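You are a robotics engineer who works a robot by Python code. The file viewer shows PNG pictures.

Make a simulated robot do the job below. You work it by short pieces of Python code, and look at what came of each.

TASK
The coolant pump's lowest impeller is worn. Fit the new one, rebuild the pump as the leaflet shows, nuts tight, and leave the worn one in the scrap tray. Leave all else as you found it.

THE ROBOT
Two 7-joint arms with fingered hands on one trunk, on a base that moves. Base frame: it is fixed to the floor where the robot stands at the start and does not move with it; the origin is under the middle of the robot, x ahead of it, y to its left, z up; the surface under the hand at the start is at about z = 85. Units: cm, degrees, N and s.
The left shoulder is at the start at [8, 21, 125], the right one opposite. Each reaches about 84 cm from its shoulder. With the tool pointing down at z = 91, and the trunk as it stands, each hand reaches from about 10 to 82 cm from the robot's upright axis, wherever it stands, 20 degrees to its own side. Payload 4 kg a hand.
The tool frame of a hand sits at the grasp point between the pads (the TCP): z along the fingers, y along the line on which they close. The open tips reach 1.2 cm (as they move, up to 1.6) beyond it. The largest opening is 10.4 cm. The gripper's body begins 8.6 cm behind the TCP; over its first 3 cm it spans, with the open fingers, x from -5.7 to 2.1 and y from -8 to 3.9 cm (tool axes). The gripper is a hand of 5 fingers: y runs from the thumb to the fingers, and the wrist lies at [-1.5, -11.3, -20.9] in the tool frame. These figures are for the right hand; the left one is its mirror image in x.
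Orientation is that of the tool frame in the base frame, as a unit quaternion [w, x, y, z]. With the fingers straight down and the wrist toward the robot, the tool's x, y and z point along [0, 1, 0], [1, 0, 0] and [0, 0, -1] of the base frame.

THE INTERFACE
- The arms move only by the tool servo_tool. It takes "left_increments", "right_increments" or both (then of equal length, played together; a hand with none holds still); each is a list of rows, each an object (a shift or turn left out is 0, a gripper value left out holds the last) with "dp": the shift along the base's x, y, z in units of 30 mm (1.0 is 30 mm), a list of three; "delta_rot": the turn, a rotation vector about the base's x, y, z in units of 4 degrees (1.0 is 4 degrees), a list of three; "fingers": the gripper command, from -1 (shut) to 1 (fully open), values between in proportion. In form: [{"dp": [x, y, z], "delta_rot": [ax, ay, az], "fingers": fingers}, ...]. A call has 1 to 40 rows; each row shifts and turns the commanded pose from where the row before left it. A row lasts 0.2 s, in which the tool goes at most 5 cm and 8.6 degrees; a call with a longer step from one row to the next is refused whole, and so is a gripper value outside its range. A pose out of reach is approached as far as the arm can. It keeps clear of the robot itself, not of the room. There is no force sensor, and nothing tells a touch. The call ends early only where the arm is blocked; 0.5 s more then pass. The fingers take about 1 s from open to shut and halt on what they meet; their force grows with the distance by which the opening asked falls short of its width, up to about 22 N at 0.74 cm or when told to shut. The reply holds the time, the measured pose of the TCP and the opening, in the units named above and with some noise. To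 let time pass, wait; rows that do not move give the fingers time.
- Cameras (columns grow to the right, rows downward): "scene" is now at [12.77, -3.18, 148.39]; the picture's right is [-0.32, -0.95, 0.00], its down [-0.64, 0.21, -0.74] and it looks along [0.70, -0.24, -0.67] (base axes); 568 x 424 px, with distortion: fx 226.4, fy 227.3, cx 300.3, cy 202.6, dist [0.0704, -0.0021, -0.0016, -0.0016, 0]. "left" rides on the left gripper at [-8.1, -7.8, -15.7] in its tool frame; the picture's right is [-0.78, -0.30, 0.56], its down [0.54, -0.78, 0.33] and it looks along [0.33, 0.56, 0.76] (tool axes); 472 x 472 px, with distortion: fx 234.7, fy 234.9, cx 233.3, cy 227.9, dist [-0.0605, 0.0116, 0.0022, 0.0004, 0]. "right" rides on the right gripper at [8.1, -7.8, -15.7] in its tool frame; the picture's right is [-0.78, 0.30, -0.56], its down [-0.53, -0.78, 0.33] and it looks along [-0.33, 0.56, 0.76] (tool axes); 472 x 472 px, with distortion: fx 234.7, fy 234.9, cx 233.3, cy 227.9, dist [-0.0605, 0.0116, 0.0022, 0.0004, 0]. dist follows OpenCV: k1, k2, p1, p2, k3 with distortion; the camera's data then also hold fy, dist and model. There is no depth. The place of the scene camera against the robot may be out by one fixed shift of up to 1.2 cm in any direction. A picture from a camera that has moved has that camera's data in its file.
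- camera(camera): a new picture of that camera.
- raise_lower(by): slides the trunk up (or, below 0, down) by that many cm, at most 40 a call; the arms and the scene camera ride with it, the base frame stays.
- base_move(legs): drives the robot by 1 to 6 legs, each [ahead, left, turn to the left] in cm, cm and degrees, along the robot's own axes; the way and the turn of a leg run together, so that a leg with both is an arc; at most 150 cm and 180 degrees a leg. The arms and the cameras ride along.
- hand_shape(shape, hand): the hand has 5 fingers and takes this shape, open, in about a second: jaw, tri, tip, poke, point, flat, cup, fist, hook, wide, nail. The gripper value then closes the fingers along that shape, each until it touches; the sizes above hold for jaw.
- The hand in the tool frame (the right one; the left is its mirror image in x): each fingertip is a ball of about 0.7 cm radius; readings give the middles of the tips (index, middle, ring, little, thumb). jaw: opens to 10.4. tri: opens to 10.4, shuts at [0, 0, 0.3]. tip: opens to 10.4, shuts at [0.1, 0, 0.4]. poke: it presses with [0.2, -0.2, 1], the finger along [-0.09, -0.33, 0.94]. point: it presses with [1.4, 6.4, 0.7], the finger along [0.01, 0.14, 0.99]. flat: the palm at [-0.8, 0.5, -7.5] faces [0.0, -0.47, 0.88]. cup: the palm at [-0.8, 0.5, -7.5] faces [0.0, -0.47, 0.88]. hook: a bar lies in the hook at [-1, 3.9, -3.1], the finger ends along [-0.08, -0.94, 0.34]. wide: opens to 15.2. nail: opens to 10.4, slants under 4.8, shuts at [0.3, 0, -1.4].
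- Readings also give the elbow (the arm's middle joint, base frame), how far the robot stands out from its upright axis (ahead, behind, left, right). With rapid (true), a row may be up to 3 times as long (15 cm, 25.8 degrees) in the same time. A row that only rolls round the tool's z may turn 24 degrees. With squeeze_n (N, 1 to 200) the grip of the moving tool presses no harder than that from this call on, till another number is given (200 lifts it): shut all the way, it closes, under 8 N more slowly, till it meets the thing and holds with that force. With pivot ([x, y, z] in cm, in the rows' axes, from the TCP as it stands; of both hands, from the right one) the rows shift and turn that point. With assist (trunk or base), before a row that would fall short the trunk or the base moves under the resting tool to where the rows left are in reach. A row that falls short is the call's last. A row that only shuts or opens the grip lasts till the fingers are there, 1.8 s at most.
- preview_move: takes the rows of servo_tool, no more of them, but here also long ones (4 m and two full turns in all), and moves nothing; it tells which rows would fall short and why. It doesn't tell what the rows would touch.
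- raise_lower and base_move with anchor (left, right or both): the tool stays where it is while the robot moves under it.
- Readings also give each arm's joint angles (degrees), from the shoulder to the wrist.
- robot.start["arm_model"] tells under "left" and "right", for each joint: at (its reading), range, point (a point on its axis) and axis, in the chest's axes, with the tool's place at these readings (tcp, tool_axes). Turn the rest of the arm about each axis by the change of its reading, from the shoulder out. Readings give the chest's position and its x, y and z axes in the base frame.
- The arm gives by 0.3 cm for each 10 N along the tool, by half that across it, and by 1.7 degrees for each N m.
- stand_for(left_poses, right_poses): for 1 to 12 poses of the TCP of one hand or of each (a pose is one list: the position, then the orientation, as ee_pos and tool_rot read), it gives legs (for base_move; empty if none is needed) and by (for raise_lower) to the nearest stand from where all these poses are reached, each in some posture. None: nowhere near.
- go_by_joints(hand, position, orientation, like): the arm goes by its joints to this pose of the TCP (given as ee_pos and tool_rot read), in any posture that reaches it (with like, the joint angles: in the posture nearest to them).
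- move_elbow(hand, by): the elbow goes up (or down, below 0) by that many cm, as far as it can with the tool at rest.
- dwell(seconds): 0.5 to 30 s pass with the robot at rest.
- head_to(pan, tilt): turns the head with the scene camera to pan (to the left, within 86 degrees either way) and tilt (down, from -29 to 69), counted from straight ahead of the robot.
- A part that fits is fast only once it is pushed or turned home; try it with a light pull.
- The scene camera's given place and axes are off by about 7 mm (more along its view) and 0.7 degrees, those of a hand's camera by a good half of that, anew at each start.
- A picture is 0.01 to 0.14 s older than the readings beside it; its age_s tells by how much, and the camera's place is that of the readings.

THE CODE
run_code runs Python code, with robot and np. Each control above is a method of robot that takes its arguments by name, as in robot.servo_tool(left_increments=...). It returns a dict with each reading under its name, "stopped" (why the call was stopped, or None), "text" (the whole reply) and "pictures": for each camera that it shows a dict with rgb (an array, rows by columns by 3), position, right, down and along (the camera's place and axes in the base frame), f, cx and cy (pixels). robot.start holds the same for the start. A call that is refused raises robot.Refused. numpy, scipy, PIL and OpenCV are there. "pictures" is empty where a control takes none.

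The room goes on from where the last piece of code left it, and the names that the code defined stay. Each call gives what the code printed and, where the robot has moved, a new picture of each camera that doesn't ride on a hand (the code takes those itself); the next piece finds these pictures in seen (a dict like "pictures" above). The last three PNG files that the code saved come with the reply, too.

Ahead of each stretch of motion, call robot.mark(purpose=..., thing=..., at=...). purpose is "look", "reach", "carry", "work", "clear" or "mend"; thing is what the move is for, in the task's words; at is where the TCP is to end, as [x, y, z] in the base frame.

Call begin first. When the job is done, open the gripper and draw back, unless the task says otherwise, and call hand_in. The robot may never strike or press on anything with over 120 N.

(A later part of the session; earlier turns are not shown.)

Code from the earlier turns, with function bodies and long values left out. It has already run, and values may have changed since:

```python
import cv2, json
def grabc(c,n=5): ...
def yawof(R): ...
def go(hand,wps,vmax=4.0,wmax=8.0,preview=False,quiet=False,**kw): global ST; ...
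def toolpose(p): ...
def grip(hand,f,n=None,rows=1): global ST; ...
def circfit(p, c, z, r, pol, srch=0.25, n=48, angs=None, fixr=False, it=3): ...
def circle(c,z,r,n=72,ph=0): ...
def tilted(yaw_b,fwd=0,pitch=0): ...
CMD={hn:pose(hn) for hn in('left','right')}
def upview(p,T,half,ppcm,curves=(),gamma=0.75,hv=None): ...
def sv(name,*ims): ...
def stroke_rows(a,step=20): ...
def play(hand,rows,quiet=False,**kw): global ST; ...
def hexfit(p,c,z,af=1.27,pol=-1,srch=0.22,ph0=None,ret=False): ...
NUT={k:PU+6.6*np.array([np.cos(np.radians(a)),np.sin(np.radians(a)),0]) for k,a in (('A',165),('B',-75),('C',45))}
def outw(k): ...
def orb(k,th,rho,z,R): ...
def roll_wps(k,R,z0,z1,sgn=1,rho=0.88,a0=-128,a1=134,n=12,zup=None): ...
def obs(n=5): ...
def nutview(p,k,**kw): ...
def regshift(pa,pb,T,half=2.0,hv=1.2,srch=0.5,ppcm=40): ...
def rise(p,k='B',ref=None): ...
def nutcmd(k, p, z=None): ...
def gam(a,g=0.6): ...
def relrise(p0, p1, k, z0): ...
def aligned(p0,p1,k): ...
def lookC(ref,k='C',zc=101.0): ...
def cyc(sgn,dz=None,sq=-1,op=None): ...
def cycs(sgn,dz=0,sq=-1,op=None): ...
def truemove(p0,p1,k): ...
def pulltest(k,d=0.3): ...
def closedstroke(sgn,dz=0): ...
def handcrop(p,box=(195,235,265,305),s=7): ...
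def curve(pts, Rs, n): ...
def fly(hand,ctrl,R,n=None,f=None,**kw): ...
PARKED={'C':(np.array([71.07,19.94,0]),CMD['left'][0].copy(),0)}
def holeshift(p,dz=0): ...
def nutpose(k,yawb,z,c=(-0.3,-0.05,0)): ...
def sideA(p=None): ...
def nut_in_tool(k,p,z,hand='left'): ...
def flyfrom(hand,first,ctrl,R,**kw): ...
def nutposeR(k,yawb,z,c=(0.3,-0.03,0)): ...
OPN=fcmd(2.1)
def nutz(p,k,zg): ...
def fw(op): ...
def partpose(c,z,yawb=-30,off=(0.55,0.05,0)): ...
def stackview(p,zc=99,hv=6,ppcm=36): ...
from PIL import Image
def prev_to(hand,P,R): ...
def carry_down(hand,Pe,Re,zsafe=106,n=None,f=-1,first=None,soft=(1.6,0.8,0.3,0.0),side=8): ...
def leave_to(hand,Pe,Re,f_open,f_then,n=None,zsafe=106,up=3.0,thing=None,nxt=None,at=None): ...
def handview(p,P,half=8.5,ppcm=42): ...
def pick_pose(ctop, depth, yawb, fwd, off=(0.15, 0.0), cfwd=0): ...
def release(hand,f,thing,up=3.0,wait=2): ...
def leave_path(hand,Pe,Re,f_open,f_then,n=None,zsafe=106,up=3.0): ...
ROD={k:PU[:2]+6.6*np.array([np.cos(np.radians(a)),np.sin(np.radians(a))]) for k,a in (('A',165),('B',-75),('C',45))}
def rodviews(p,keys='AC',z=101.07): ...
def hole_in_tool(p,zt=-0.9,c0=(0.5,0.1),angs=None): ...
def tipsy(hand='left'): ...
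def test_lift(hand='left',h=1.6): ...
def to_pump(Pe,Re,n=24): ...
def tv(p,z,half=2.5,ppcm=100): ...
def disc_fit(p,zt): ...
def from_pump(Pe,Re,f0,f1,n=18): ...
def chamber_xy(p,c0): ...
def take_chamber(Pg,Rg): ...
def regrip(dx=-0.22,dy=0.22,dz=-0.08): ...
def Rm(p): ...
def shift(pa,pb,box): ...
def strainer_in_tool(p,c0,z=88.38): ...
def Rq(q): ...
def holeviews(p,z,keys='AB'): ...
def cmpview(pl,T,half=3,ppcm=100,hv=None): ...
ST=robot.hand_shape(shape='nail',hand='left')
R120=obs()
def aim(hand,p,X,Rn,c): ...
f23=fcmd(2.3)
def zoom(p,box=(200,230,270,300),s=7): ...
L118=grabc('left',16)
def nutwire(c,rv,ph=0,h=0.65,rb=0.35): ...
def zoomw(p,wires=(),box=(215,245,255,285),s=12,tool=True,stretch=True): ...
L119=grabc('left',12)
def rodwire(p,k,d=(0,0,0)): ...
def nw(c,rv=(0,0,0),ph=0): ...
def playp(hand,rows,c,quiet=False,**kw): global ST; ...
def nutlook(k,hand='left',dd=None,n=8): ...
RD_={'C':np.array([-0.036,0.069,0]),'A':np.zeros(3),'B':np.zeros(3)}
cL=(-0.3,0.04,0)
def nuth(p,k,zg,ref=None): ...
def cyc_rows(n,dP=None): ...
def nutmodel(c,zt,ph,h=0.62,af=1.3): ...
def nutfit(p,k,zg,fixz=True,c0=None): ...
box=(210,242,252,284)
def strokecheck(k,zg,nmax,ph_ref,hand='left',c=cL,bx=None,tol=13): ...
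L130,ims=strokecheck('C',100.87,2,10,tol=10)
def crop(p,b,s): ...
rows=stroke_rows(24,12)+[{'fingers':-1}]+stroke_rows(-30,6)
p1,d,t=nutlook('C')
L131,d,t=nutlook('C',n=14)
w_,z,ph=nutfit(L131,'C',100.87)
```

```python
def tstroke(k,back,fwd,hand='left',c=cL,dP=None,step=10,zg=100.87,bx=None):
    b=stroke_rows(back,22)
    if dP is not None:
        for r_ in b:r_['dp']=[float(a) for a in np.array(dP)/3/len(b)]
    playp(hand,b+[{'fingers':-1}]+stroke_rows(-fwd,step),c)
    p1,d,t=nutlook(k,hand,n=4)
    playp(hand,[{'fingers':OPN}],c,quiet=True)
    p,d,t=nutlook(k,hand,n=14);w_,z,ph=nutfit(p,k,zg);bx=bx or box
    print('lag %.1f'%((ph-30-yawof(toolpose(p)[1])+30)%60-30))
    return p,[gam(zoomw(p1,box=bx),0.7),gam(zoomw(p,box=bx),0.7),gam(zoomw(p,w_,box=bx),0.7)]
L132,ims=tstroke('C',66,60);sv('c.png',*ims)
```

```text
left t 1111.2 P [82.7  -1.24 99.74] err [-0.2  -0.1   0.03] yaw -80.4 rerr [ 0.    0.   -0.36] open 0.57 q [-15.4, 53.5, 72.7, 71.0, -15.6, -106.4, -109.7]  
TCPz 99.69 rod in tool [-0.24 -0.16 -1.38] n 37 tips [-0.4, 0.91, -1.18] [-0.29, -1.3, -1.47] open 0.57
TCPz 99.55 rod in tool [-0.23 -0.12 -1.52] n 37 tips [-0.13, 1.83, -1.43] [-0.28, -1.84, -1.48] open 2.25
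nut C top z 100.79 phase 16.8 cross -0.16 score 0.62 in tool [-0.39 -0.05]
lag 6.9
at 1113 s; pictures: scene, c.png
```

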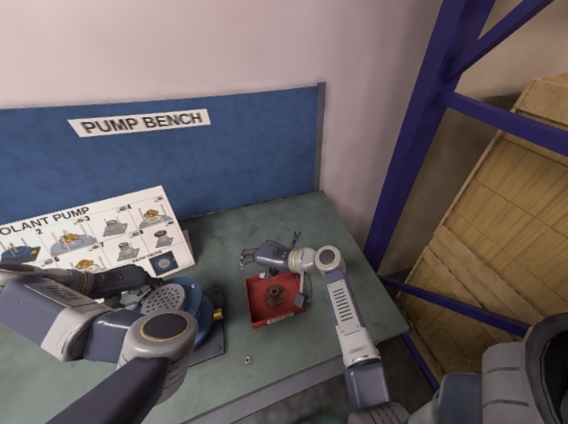

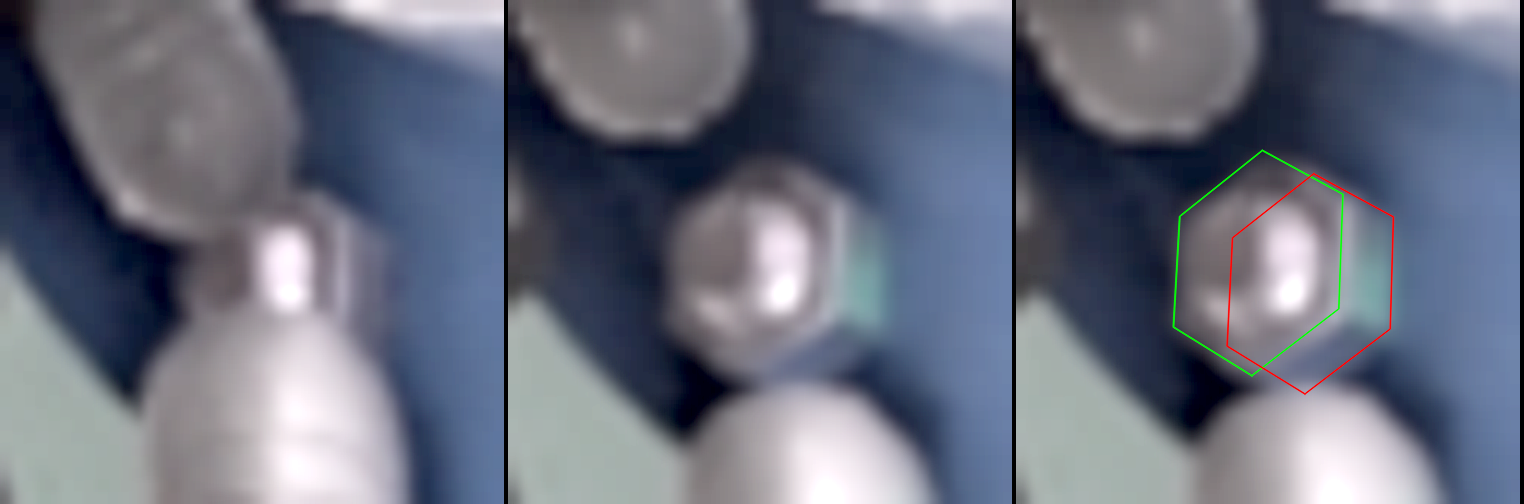

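```python
R=CMD['left'][1]
L133,ims=tstroke('C',62,62,dP=R@np.array([0,-0.06,0])+[0,0,-0.03]);sv('a.png',*ims)
```

```text
left t 1116.5 P [83.03 -1.29 99.59] err [ 0.14 -0.21 -0.09] yaw -80.1 rerr [ 0.01 -0.11 -0.13] open 0.7 q [-15.2, 53.1, 72.2, 71.2, -14.8, -106.4, -109.4]  
TCPz 99.56 rod in tool [-0.27 -0.12 -1.5 ] n 36 tips [-0.31, 1.13, -1.26] [-0.67, -1.35, -1.5] open 0.7
TCPz 99.57 rod in tool [-0.14  0.17 -1.5 ] n 37 tips [-0.23, 1.87, -1.39] [-0.17, -1.77, -1.47] open 2.4
nut C top z 100.63 phase 41.9 cross -0.13 score 0.73 in tool [-0.36  0.13]
lag -28.0
at 1118 s; pictures: scene, a.png
```

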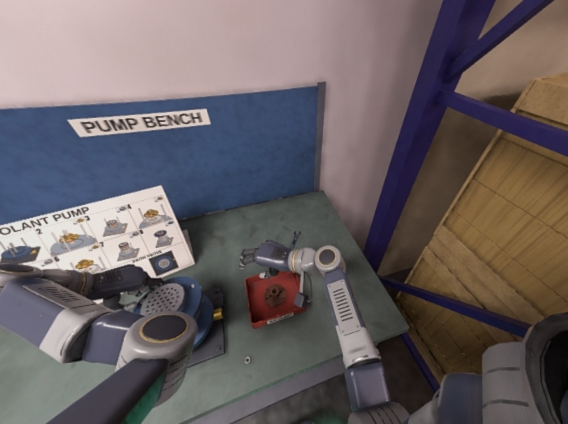

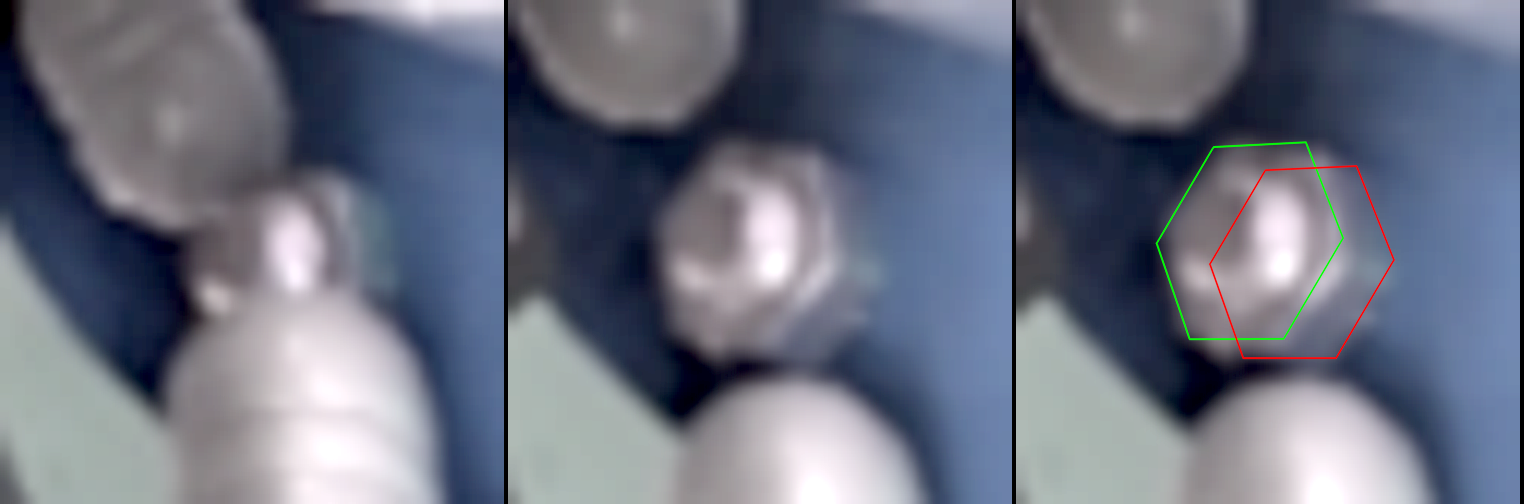

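```python
L134,ims=tstroke('C',32,34,step=6);sv('b.png',*ims)
```

```text
left t 1121.6 P [83.71 -1.2  99.75] err [ 0.82 -0.11  0.07] yaw -80.8 rerr [-0.1  -0.24  1.18] open 0.76 q [-14.3, 53.7, 71.3, 69.6, -14.8, -106.1, -109.5]  
TCPz 99.84 rod in tool [-0.86 -0.04 -1.23] n 37 tips [-0.91, 0.98, -1.32] [-0.3, -1.16, -1.63] open 0.76
TCPz 99.61 rod in tool [-0.21 -0.08 -1.46] n 37 tips [-0.19, 2.02, -1.38] [-0.21, -1.87, -1.56] open 2.46
nut C top z 100.73 phase 36.6 cross -0.09 score 0.63 in tool [-0.35 -0.1 ]
lag 28.6
at 1123 s; pictures: scene, b.png
```

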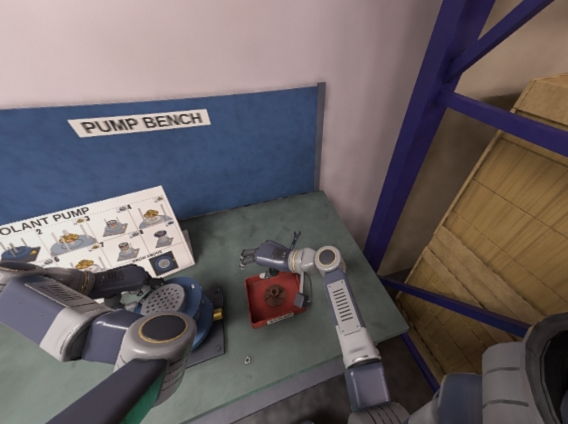

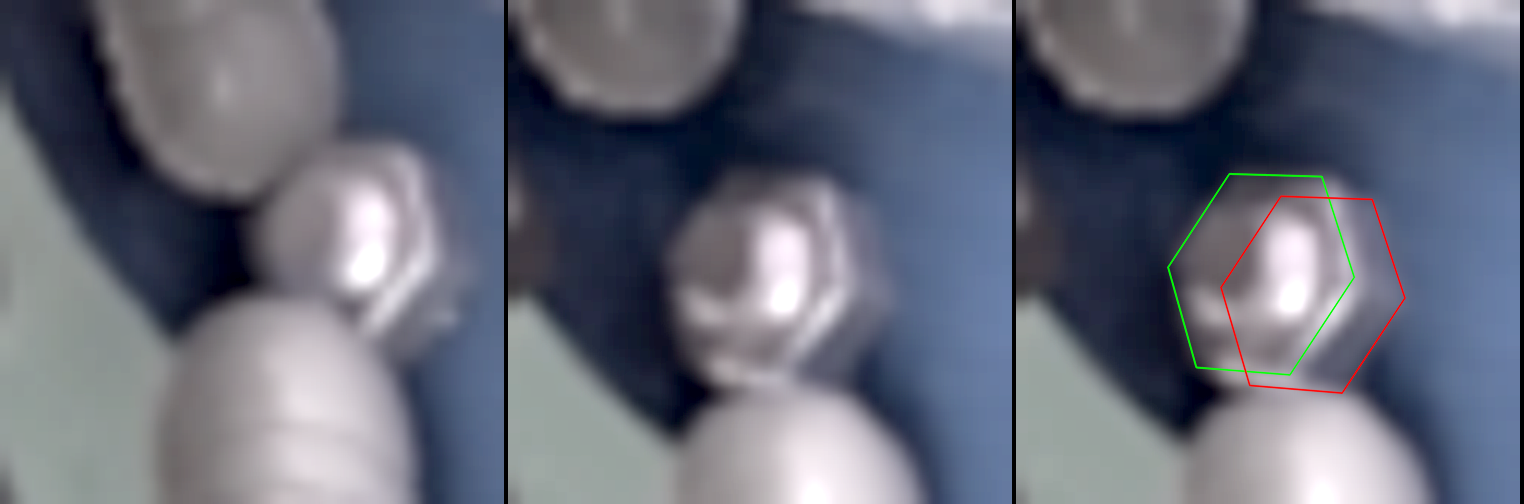

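```python
R=tilted(-65+15)
L135,ims=tstroke('C',31,33,step=6,dP=R@np.array([-0.12,0,0])+[0,0,-0.05]);sv('c.png',*ims)
```

```text
left t 1126.6 P [82.92 -1.23 99.72] err [ 0.14 -0.08  0.09] yaw -83.3 rerr [0.22 0.24 0.65] open 0.75 q [-14.1, 53.6, 71.3, 69.1, -15.7, -107.4, -111.4]  
TCPz 99.64 rod in tool [-0.2  -0.06 -1.43] n 37 tips [-0.23, 1.07, -1.29] [-0.71, -1.28, -1.46] open 0.75
TCPz 99.48 rod in tool [-0.28  0.27 -1.58] n 37 tips [-0.2, 1.9, -1.37] [-0.28, -1.73, -1.42] open 2.29
nut C top z 100.65 phase 30.5 cross -0.04 score 0.79 in tool [-0.42  0.18]
lag 24.4
at 1128 s; pictures: scene, c.png
```

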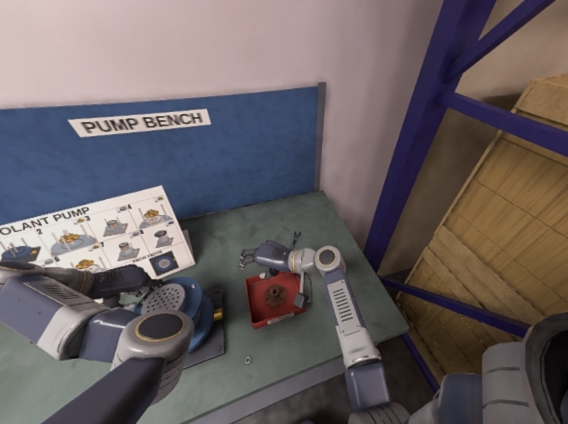

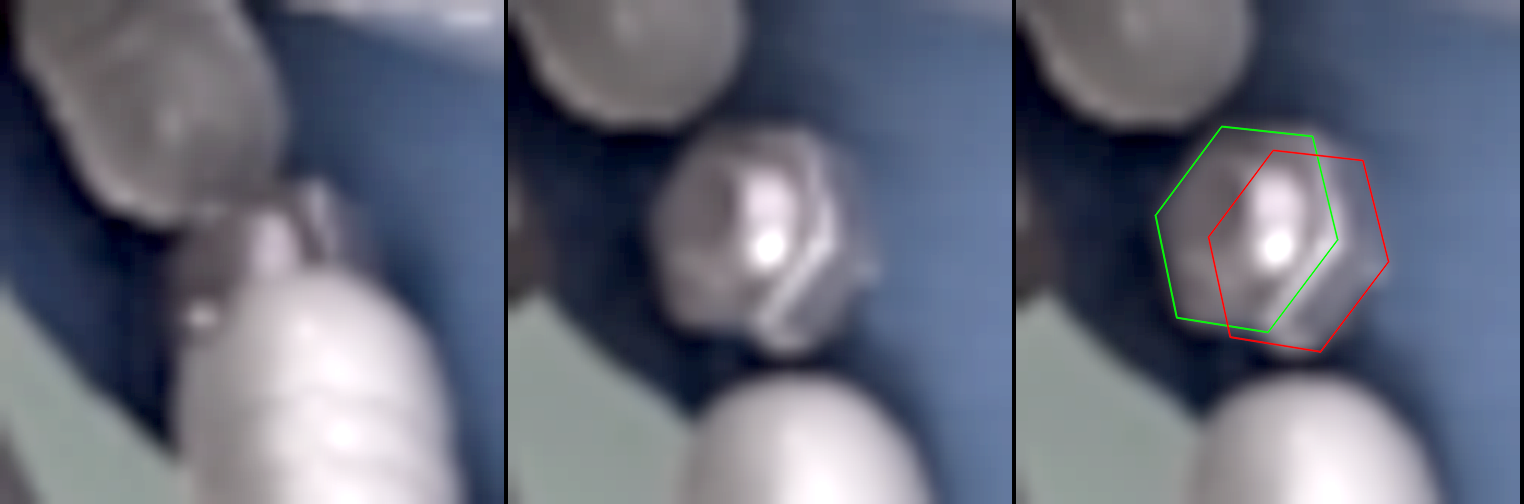

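```python
names=['L3','L4','L5','L6','L7','L8','La','Lb','Lc','L9','L10','L11','L12','L13','L14','L15','L16','L17','LC0','L18','L19','LA0','L20']
ims=[]
for n_ in names:
    p=globals()[n_];P,R=toolpose(p)
    k=min('ABC',key=lambda k:np.linalg.norm(ROD[k]-P[:2]))
    print(n_,P,'yaw %.0f'%yawof(R),k,p.get('time_s'),'tilt %.0f'%np.degrees(np.arccos(-R[2,2])))
    a=gam(zoomw(p,box=(205,235,265,295),s=5),0.7).copy();cv2.putText(a,n_+' %s %.0f'%(k,yawof(R)),(4,18),0,0.6,(0,255,0),2);ims.append(a)
ims+= [ims[0]*0]*(24-len(ims))
sv('a.png',np.vstack([np.hstack(ims[i:i+6]) for i in range(0,24,6)]))
```

```text
L3 [ 79.29 -10.9  125.9 ] yaw -14 B None tilt 0
L4 [ 79.9  -12.17 107.01] yaw 15 B None tilt 0
L5 [ 79.73 -12.17 102.54] yaw 15 B None tilt 0
L6 [ 79.67 -12.17 101.49] yaw 15 B None tilt 0
L7 [ 80.01 -12.21 101.66] yaw 45 B None tilt 1
L8 [ 79.81 -12.31 102.76] yaw 30 B None tilt 0
La [ 79.54 -11.89  99.73] yaw 30 B None tilt 0
Lb [ 79.92 -12.16 100.1 ] yaw 46 B None tilt 1
Lc [ 79.79 -12.18 101.42] yaw 45 B None tilt 0
L9 [ 79.67 -12.33 100.32] yaw 0 B None tilt 0
L10 [ 79.56 -11.89 103.02] yaw 15 B None tilt 0
L11 [ 79.56 -12.28 102.57] yaw 30 B None tilt 0
L12 [ 73.45 -13.4  103.88] yaw 7 B None tilt 12
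L13 [ 73.83 -13.08 100.97] yaw 7 B None tilt 12
L14 [ 73.78 -10.46 102.3 ] yaw 7 B None tilt 12
L15 [ 73.78 -10.63 102.6 ] yaw 7 B None tilt 12
L16 [ 73.94 -10.57 102.52] yaw 7 B None tilt 12
L17 [ 82.71  -1.11 100.78] yaw -45 C None tilt 0
LC0 [82.36 -0.88 99.7 ] yaw -20 C None tilt 0
L18 [82.43 -0.82 99.56] yaw -20 C None tilt 0
L19 [ 71.2   -3.89 101.25] yaw 75 A None tilt 0
LA0 [71.11 -3.97 99.72] yaw 100 A None tilt 0
L20 [ 77.31  -6.11 104.99] yaw -45 A None tilt 0
at 1128 s; pictures: a.png
```

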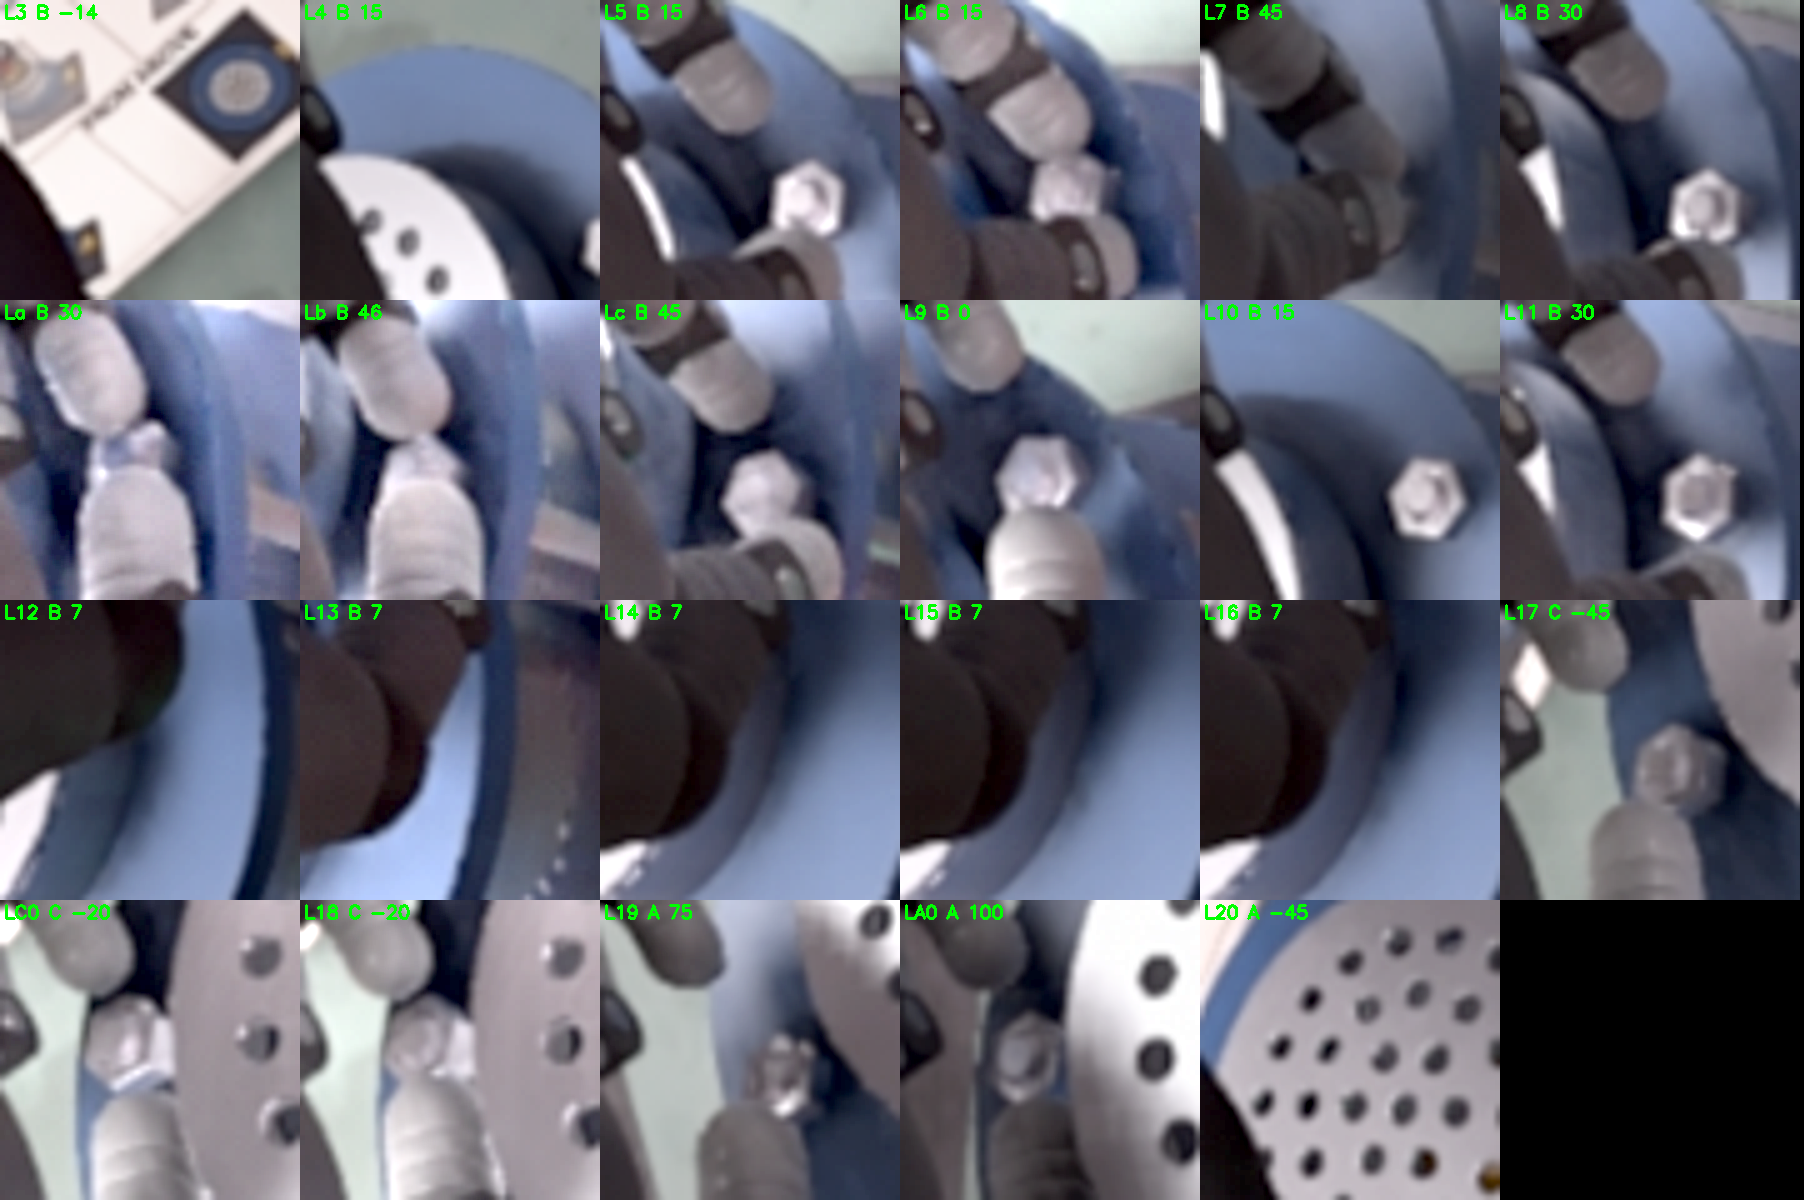

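```python
RDs=dict(RD_)
for n_,k in (('L4','B'),('L5','B'),('L8','B'),('Lc','B'),('L9','B'),('L10','B'),('L11','B'),('L17','B'),('L17','C'),('L17','A'),('LC0','C'),('L18','C'),('L19','A'),('LA0','A')):
    p=globals()[n_]
    try:
        print(n_,'yaw %.0f'%yawof(toolpose(p)[1]),end=' ');nutfit(p,k,100.87,c0=NUT[k])
    except Exception as e: print(e)
```

```text
L4 yaw 15 nut B top z 101.40 phase 0.0 cross -0.03 score 0.31 in tool [ 0.26 -0.21]
L5 yaw 15 nut B top z 101.35 phase 42.2 cross -0.30 score 0.71 in tool [0.02 0.18]
L8 yaw 30 nut B top z 101.33 phase 1.2 cross -0.32 score 0.76 in tool [0.23 0.18]
Lc yaw 45 nut B top z 101.27 phase 57.4 cross -0.27 score 0.79 in tool [0.19 0.14]
L9 yaw 0 nut B top z 101.07 phase 11.2 cross -0.28 score 0.53 in tool [0.01 0.11]
L10 yaw 15 nut B top z 101.37 phase 10.0 cross 0.10 score 0.91 in tool [-0.02 -0.02]
L11 yaw 30 nut B top z 101.25 phase 9.2 cross 0.03 score 0.85 in tool [0.29 0.1 ]
L17 yaw -45 nut B top z 101.01 phase 21.3 cross -0.07 score 0.45 in tool [-10.23   5.72]
L17 yaw -45 nut C top z 100.68 phase 45.4 cross -0.06 score 0.68 in tool [-0.39 -0.18]
L17 yaw -45 nut A top z 101.66 phase 46.5 cross -0.15 score 0.91 in tool [-10.39  -5.8 ]
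LC0 yaw -20 nut C top z 100.81 phase 9.7 cross 0.06 score 0.72 in tool [-0.26  0.11]
L18 yaw -20 nut C top z 100.75 phase 7.7 cross 0.09 score 0.46 in tool [-0.35  0.  ]
L19 yaw 75 nut A top z 101.02 phase 13.9 cross -0.07 score 0.37 in tool [-0.23 -0.08]
LA0 yaw 100 nut A top z 100.88 phase 20.6 cross -0.05 score 0.40 in tool [-0.28 -0.19]
at 1128 s; pictures: none, as the robot has not moved
```

```python
Rn=tilted(0);Pe=np.array([68.42,11.12,0])-Rn@np.array([-0.3,0.02,0])+[0.18,0.05,0]+[0,0,85.6];print(Pe)
P,R=CMD['left']
w=flyfrom('left',[(P+[0,0,1.0],R,f23),(P+[0,0,3.0],R,f23)],[P*[1,1,0]+[0,1,107],np.array([74,11,106.]),Pe+[0,0,11],Pe+[0,0,1.2]],Rn,n=15,f=f23)+[(Pe+[0,0,0.4],Rn,f23),(Pe,Rn,f23)]
print(np.array([x[0] for x in w]).round(1).tolist())
go('left',w,preview=True)
```

```text
[68.66 11.46 85.6 ]
[[82.8, -1.2, 100.6], [82.8, -1.2, 102.6], [82.7, -0.9, 103.2], [82.5, -0.5, 103.8], [81.9, 0.4, 104.4], [80.9, 1.7, 104.8], [79.5, 3.3, 104.8], [77.8, 5.1, 104.3], [76.0, 6.8, 103.2], [74.2, 8.3, 101.6], [72.5, 9.6, 99.6], [71.1, 10.5, 97.2], [70.0, 11.0, 94.7], [69.3, 11.3, 92.2], [68.9, 11.4, 90.0], [68.7, 11.5, 88.1], [68.7, 11.5, 86.8], [68.7, 11.5, 86.0], [68.7, 11.5, 85.6]]
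19 every row is in reach
left fingertips at the last pose, as now bent (base frame): [[70.4, 10.8, 87.0], [68.5, 12.4, 90.4], [68.7, 14.0, 91.4], [68.8, 15.3, 91.9], [66.8, 11.7, 87.1]]
at 1128 s; pictures: scene
```

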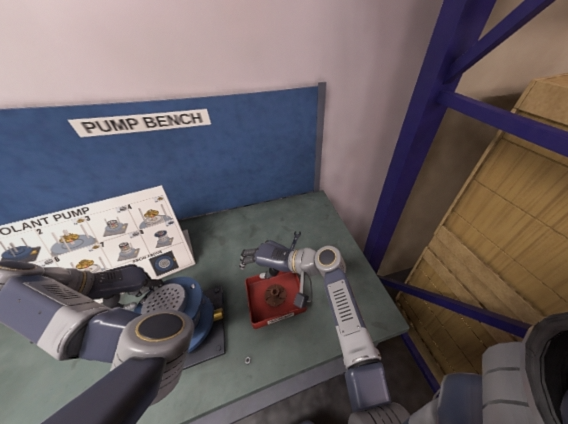

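```python
robot.mark(purpose='clear',thing='first nut',at=[82.8,-1.2,102.6])
go('left',w[:2],quiet=True)
L136=grabc('left',12)
robot.mark(purpose='reach',thing='second nut',at=[68.66,11.46,84.45])
go('left',w[2:])
L137=grabc('left',6);P,R=toolpose(L137);print(P,ST['left_fingertips'])
r=hexfit(L137,PARKED['A'][0],85.7);print(r,R.T@(r[0]-P))
w_,z,ph=nutfit(L136,'C',100.87)
sv('a.png',L137['rgb'],tv(L137,P[2]-85.7),gam(zoomw(L136,w_,box=(235,255,277,297)),0.7))
```

```text
left t 1132.9 P [68.61 11.46 85.72] err [-0.05 -0.    0.12] yaw -15.4 rerr [ 0.18  0.14 -0.37] open 2.39 q [-35.4, 42.9, 129.0, 95.5, 4.5, -73.3, -102.9]  
[68.54 11.51 85.68] [[-0.2, 1.9, -1.37], [0.8, -0.36, -4.76], [2.56, -0.73, -5.53], [3.6, -0.83, -6.27], [-0.35, -2.05, -1.53]]
(array([68.53, 11.22, 85.7 ]), np.float64(14.3), np.float64(1.333), 0.012) [-0.29  0.07 -0.02]
nut C top z 100.62 phase 31.5 cross -0.15 score 0.77 in tool [-0.26 -0.06]
at 1133 s; pictures: scene, a.png
```

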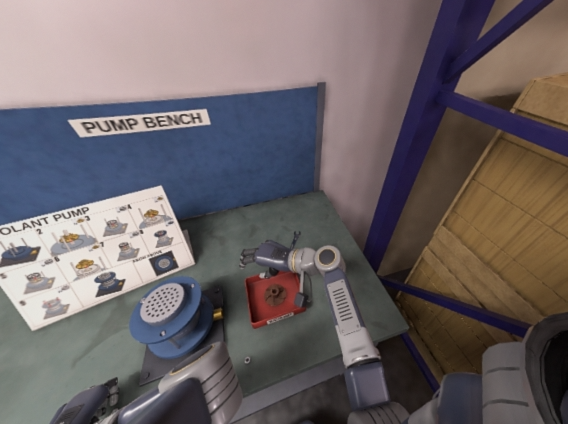

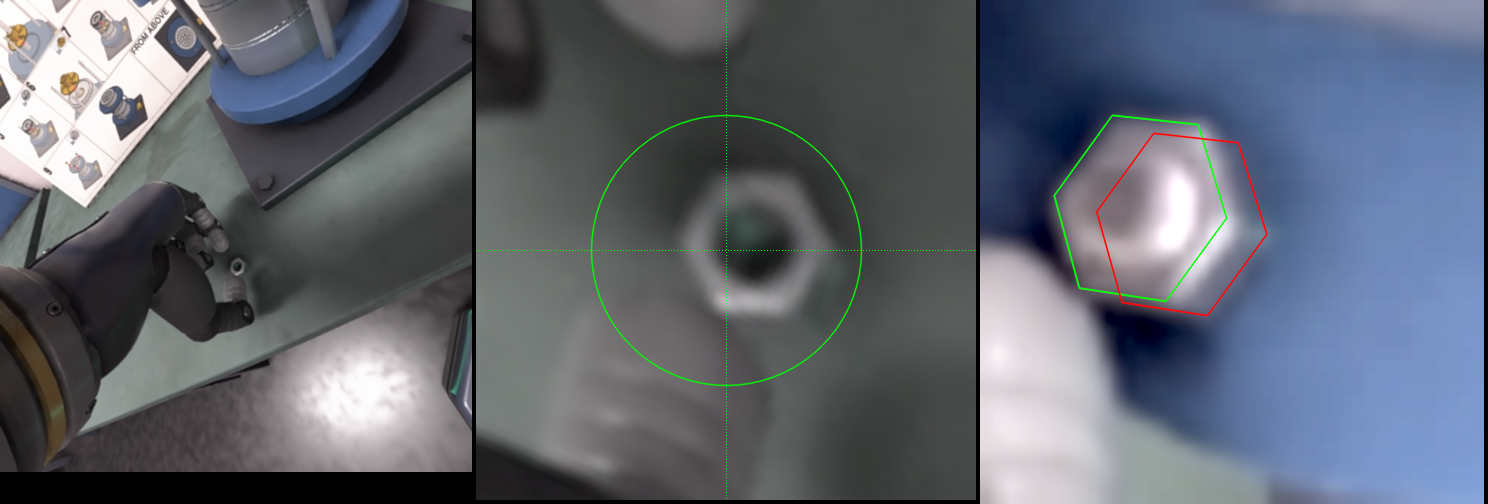

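```python
Pn=CMD['left'][0]*[1,1,0]+Rn@np.array([0.0,0.1,0])
go('left',[(Pn+[0,0,84.9],Rn,f23),(Pn+[0,0,84.45],Rn,f23)])
grip('left',-1,5)
robot.mark(purpose='carry',thing='second nut',at=[71.2,-4.0,100.2])
play('left',[{'dp':[0,0,0.8/3]}]*4)
print(ST['left_fingertips'])
L138=grabc('left',16)
box=(215,245,260,290)
sv('b.png',np.hstack([zoomw(L138,box=box),zoomw(L138,nw([-0.36,-0.17,-0.92]),box=box),zoomw(L118,box=box)]))
Rn=tilted(115);Pe=np.r_[ROD['A'],0]-Rn@np.array([-0.36,-0.15,0])+[0.1,0.0,101.4]
P,R=CMD['left']
w=fly('left',[P+[0,0,12],P*[1,1,0]+[0,-2,107],Pe+[0,1,7],Pe+[0,0,1.2]],Rn,n=22,f=-1)+[(Pe+[0,0,0.5],Rn,-1),(Pe,Rn,-1)]
print([(x[0].round(1).tolist(),round(yawof(x[1]))) for x in w])
go('left',w,preview=True)
```

```text
left t 1133.7 P [68.7  11.39 84.47] err [-0.05 -0.05  0.02] yaw -15.4 rerr [ 0.09  0.07 -0.37] open 2.39 q [-35.2, 42.0, 129.5, 93.2, 5.3, -71.8, -103.6]  
left t 1135.2 P [68.73 11.47 84.48] err [-0.02  0.03  0.03] yaw -15.4 rerr [ 0.18  0.14 -0.37] open 0.87 q [-35.2, 42.0, 129.4, 93.3, 5.3, -71.8, -103.5]  
[-0.4, 1.13, -1.41] [-0.28, -1.32, -1.6]
left t 1136.6 P [68.64 11.41 87.79] err [-0.11 -0.03  0.14] yaw -15.1 rerr [ 0.02  0.16 -0.11] open 0.83 q [-35.7, 44.9, 128.2, 99.7, 2.7, -75.8, -101.5]  
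[[-0.38, 1.02, -1.38], [0.93, -0.23, -5.66], [2.51, -0.66, -6.43], [3.72, -0.65, -6.9], [-0.27, -1.33, -1.56]]
[([68.8, 11.4, 88.7], -12), ([68.8, 11.4, 90.0], -9), ([68.8, 11.3, 91.5], -5), ([68.8, 11.2, 93.2], -1), ([68.8, 11.0, 95.0], 5), ([68.8, 10.6, 96.8], 10), ([68.9, 10.0, 98.5], 16), ([69.0, 9.3, 100.1], 22), ([69.1, 8.4, 101.6], 29), ([69.3, 7.3, 102.9], 36), ([69.5, 6.1, 104.0], 42), ([69.7, 4.7, 104.9], 49), ([69.9, 3.3, 105.4], 56), ([70.2, 1.9, 105.7], 63), ([70.4, 0.5, 105.8], 69), ([70.6, -0.7, 105.7], 75), ([70.8, -1.8, 105.3], 80), ([70.9, -2.7, 104.8], 86), ([71.0, -3.3, 104.3], 90), ([71.1, -3.7, 103.7], 94), ([71.1, -3.9, 103.1], 97), ([71.1, -4.1, 102.6], 100), ([71.1, -4.1, 101.9], 100), ([71.1, -4.1, 101.4], 100)]
24 every row is in reach
left fingertips at the last pose, as now bent (base frame): [[71.3, -3.0, 102.8], [70.3, -4.5, 107.1], [68.7, -5.1, 107.8], [67.5, -5.3, 108.3], [71.6, -5.3, 102.9]]
at 1137 s; pictures: scene, b.png
```

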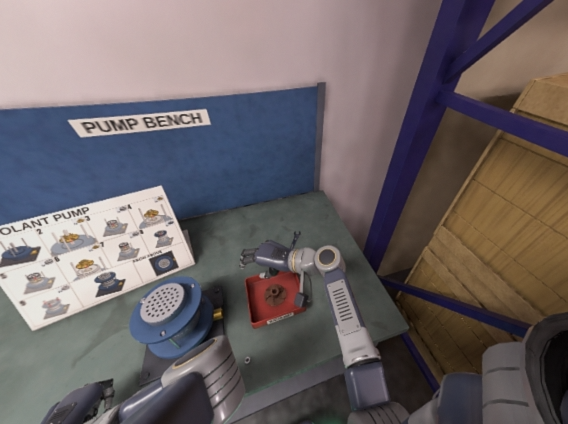

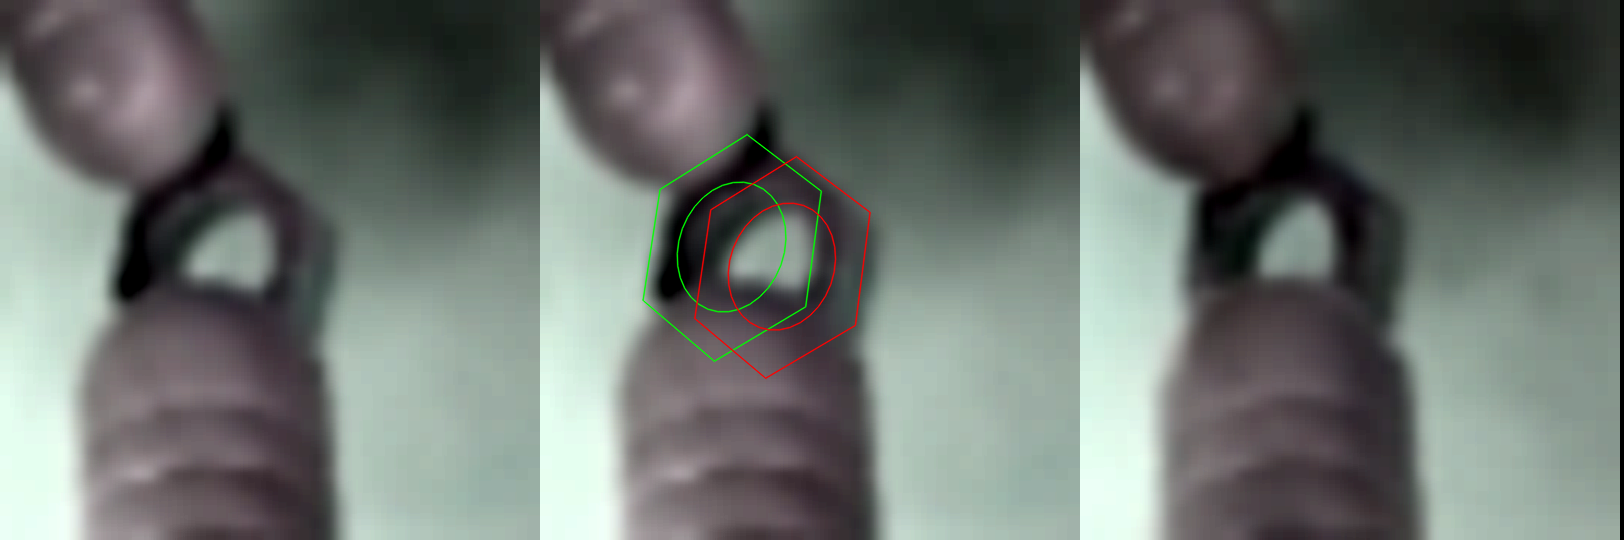

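```python
go('left',w)
L139,d,t=nutlook('A',n=12);R121=obs(8)
def sideK(p,k,z=101.2): return upview(p,np.r_[ROD[k],z],1.8,130,gamma=0.7)
sv('c.png',np.hstack([zoomw(L139,box=box),zoomw(L139,nw([-0.42,-0.18,-0.92]),box=box),zoomw(L139,rodwire(L139,'A',d),box=box)]))
sv('a.png',L139['rgb'],sideK(R121,'A'),rodviews(L139,'B'))
```

```text
left t 1143.6 P [ 71.1   -4.09 101.32] err [-0.01 -0.02 -0.08] yaw 99.9 rerr [ 0.1   0.12 -0.13] open 0.8 q [-62.2, 76.6, 106.4, 85.5, -115.9, -74.7, 98.2]  
TCPz 101.42 rod in tool [-0.46  0.12  0.35] n 37 tips [-0.38, 1.02, -1.38] [-0.27, -1.33, -1.56] open 0.8
at 1144 s; pictures: scene, c.png, a.png
```

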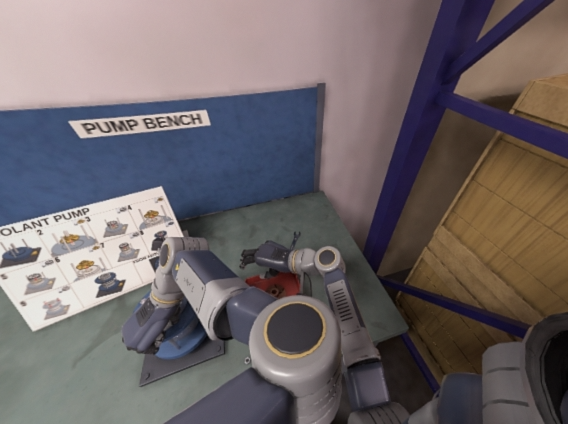

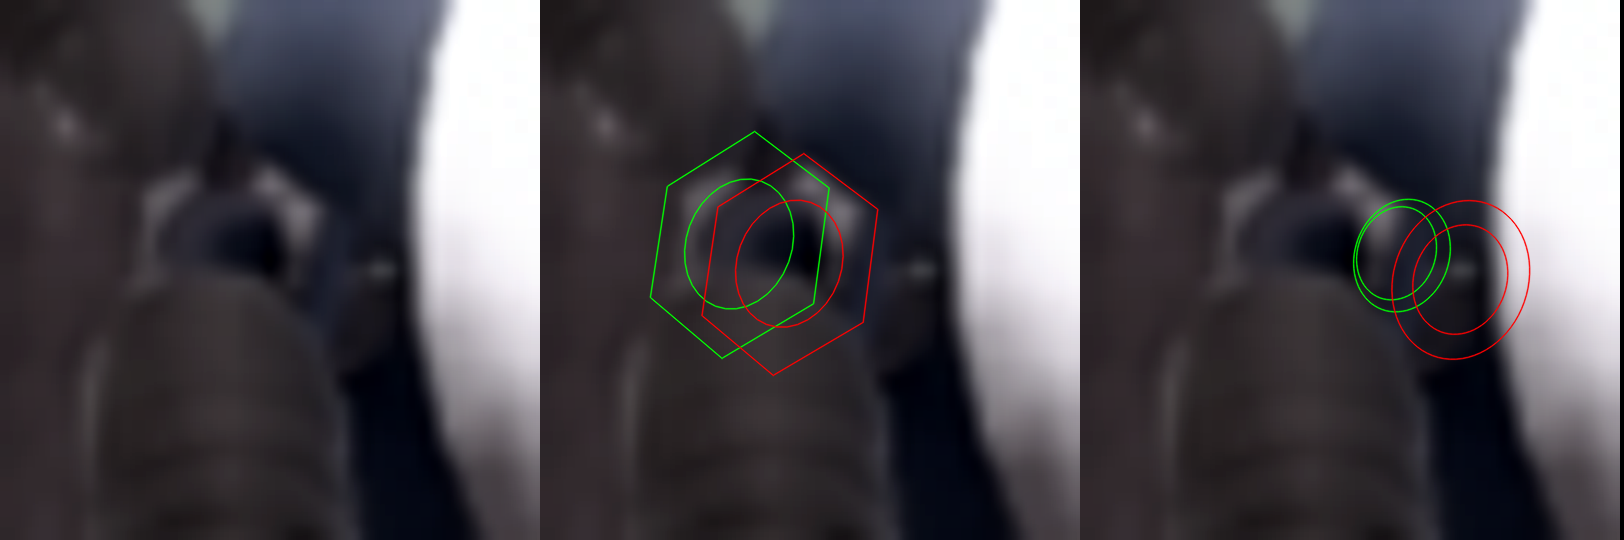

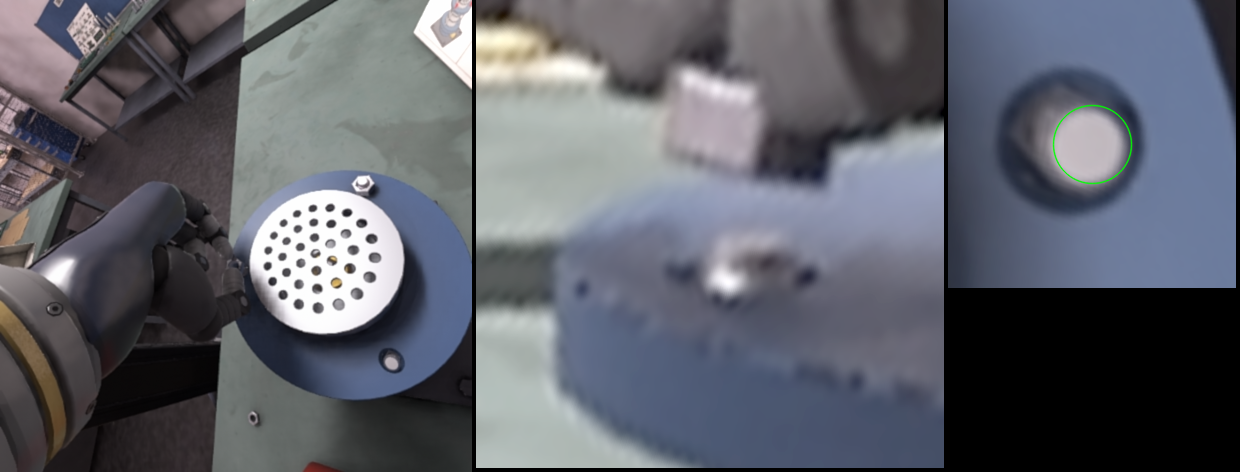

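```python
sv('b.png',upview(R120,[77.77,-5.86,97],11,40,hv=8),upview(R121,[77.77,-5.86,97],11,40,hv=8))
a=np.hstack([upview(p,[*ROD[k],99.8],2.5,90) for k in 'AB' for p in (R120,R121)])
sv('c.png',a)
```

```text
at 1144 s; pictures: b.png, c.png
```

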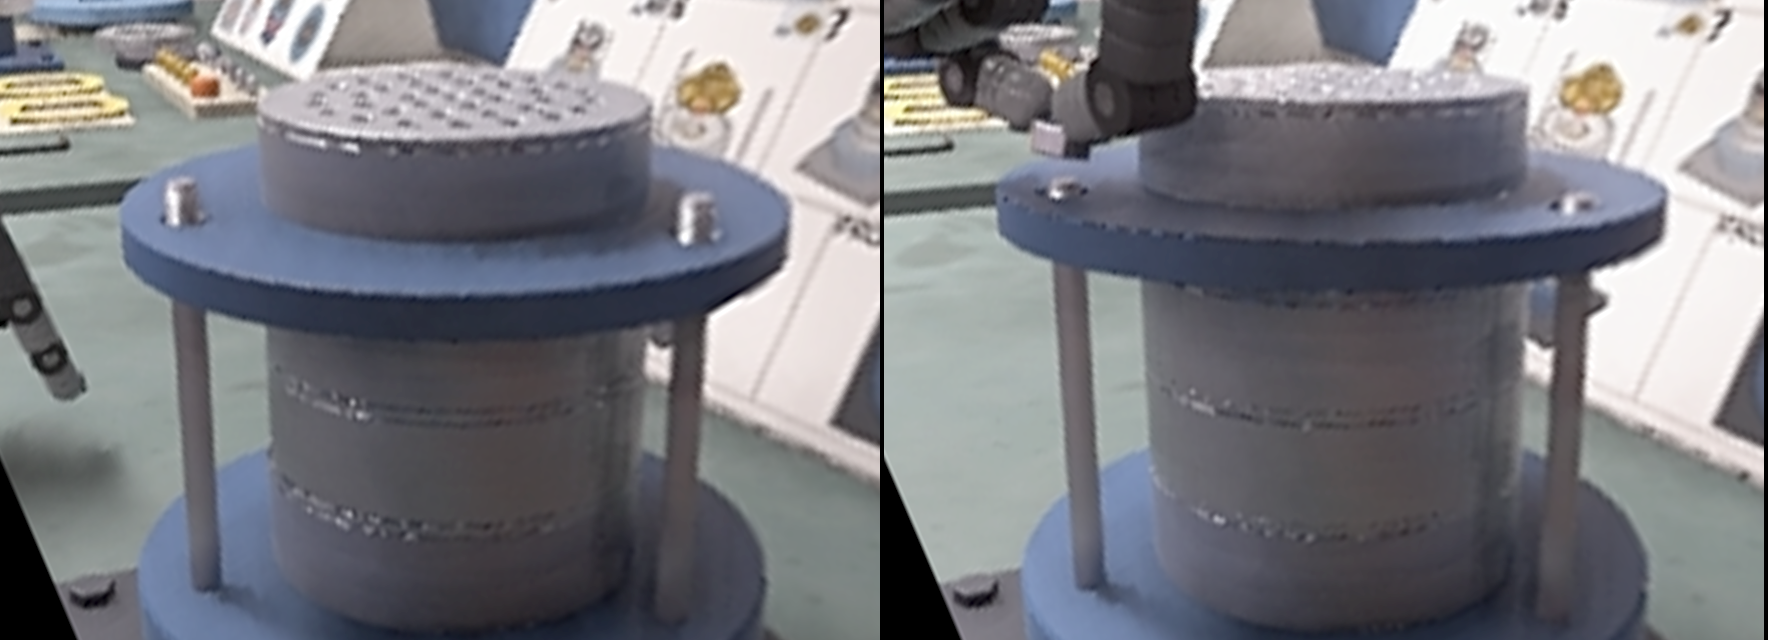

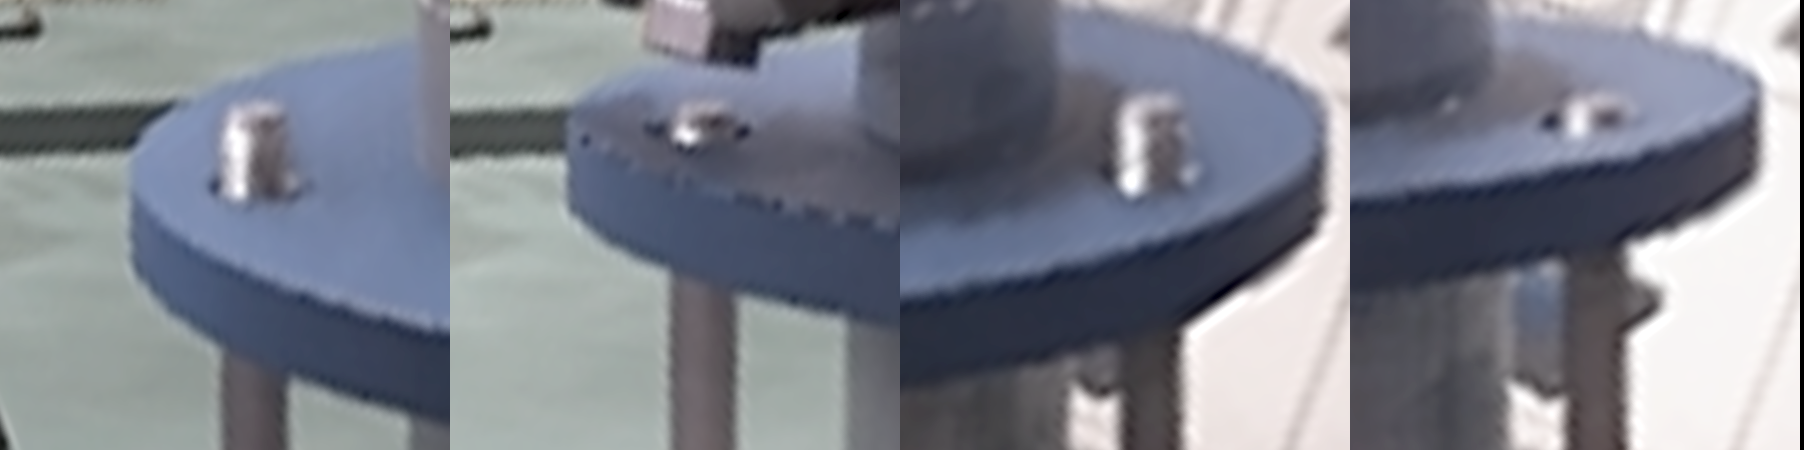

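```python
P,R=toolpose(L139);print(holeshift(L139),'rod A in tool',R.T@(np.r_[ROD['A'],101.07]-P))
print(circfit(L139,ROD['B'],101.07,0.31,-1))
def nutworld(hand,p,c,rv=(0,0,0)):
    P,R=toolpose(p);return [w_@R.T+P for w_ in nw(c,rv)]
cw=nutworld('left',L139,[-0.44,-0.18,-0.92],(0,10,0))
rw=[circle(np.r_[ROD['A'],0],101.07,0.33)]
sv('a.png',upview(R121,np.r_[ROD['A'],101.5],1.8,150,gamma=0.7),upview(R121,np.r_[ROD['A'],101.5],1.8,150,[cw[0],cw[2]]+rw,gamma=0.7),gam(zoomw(L139,nw([-0.44,-0.18,-0.92],(0,10,0)),box=box),0.6))
```

```text
(array([-0.  ,  0.38, -0.  ]), 37) rod A in tool [-0.4  -0.26  0.35]
(array([ 79.45, -12.19, 101.07]), np.float64(0.3082895496439666), np.float64(0.0009584659618704638), 48)
at 1144 s; pictures: a.png
```

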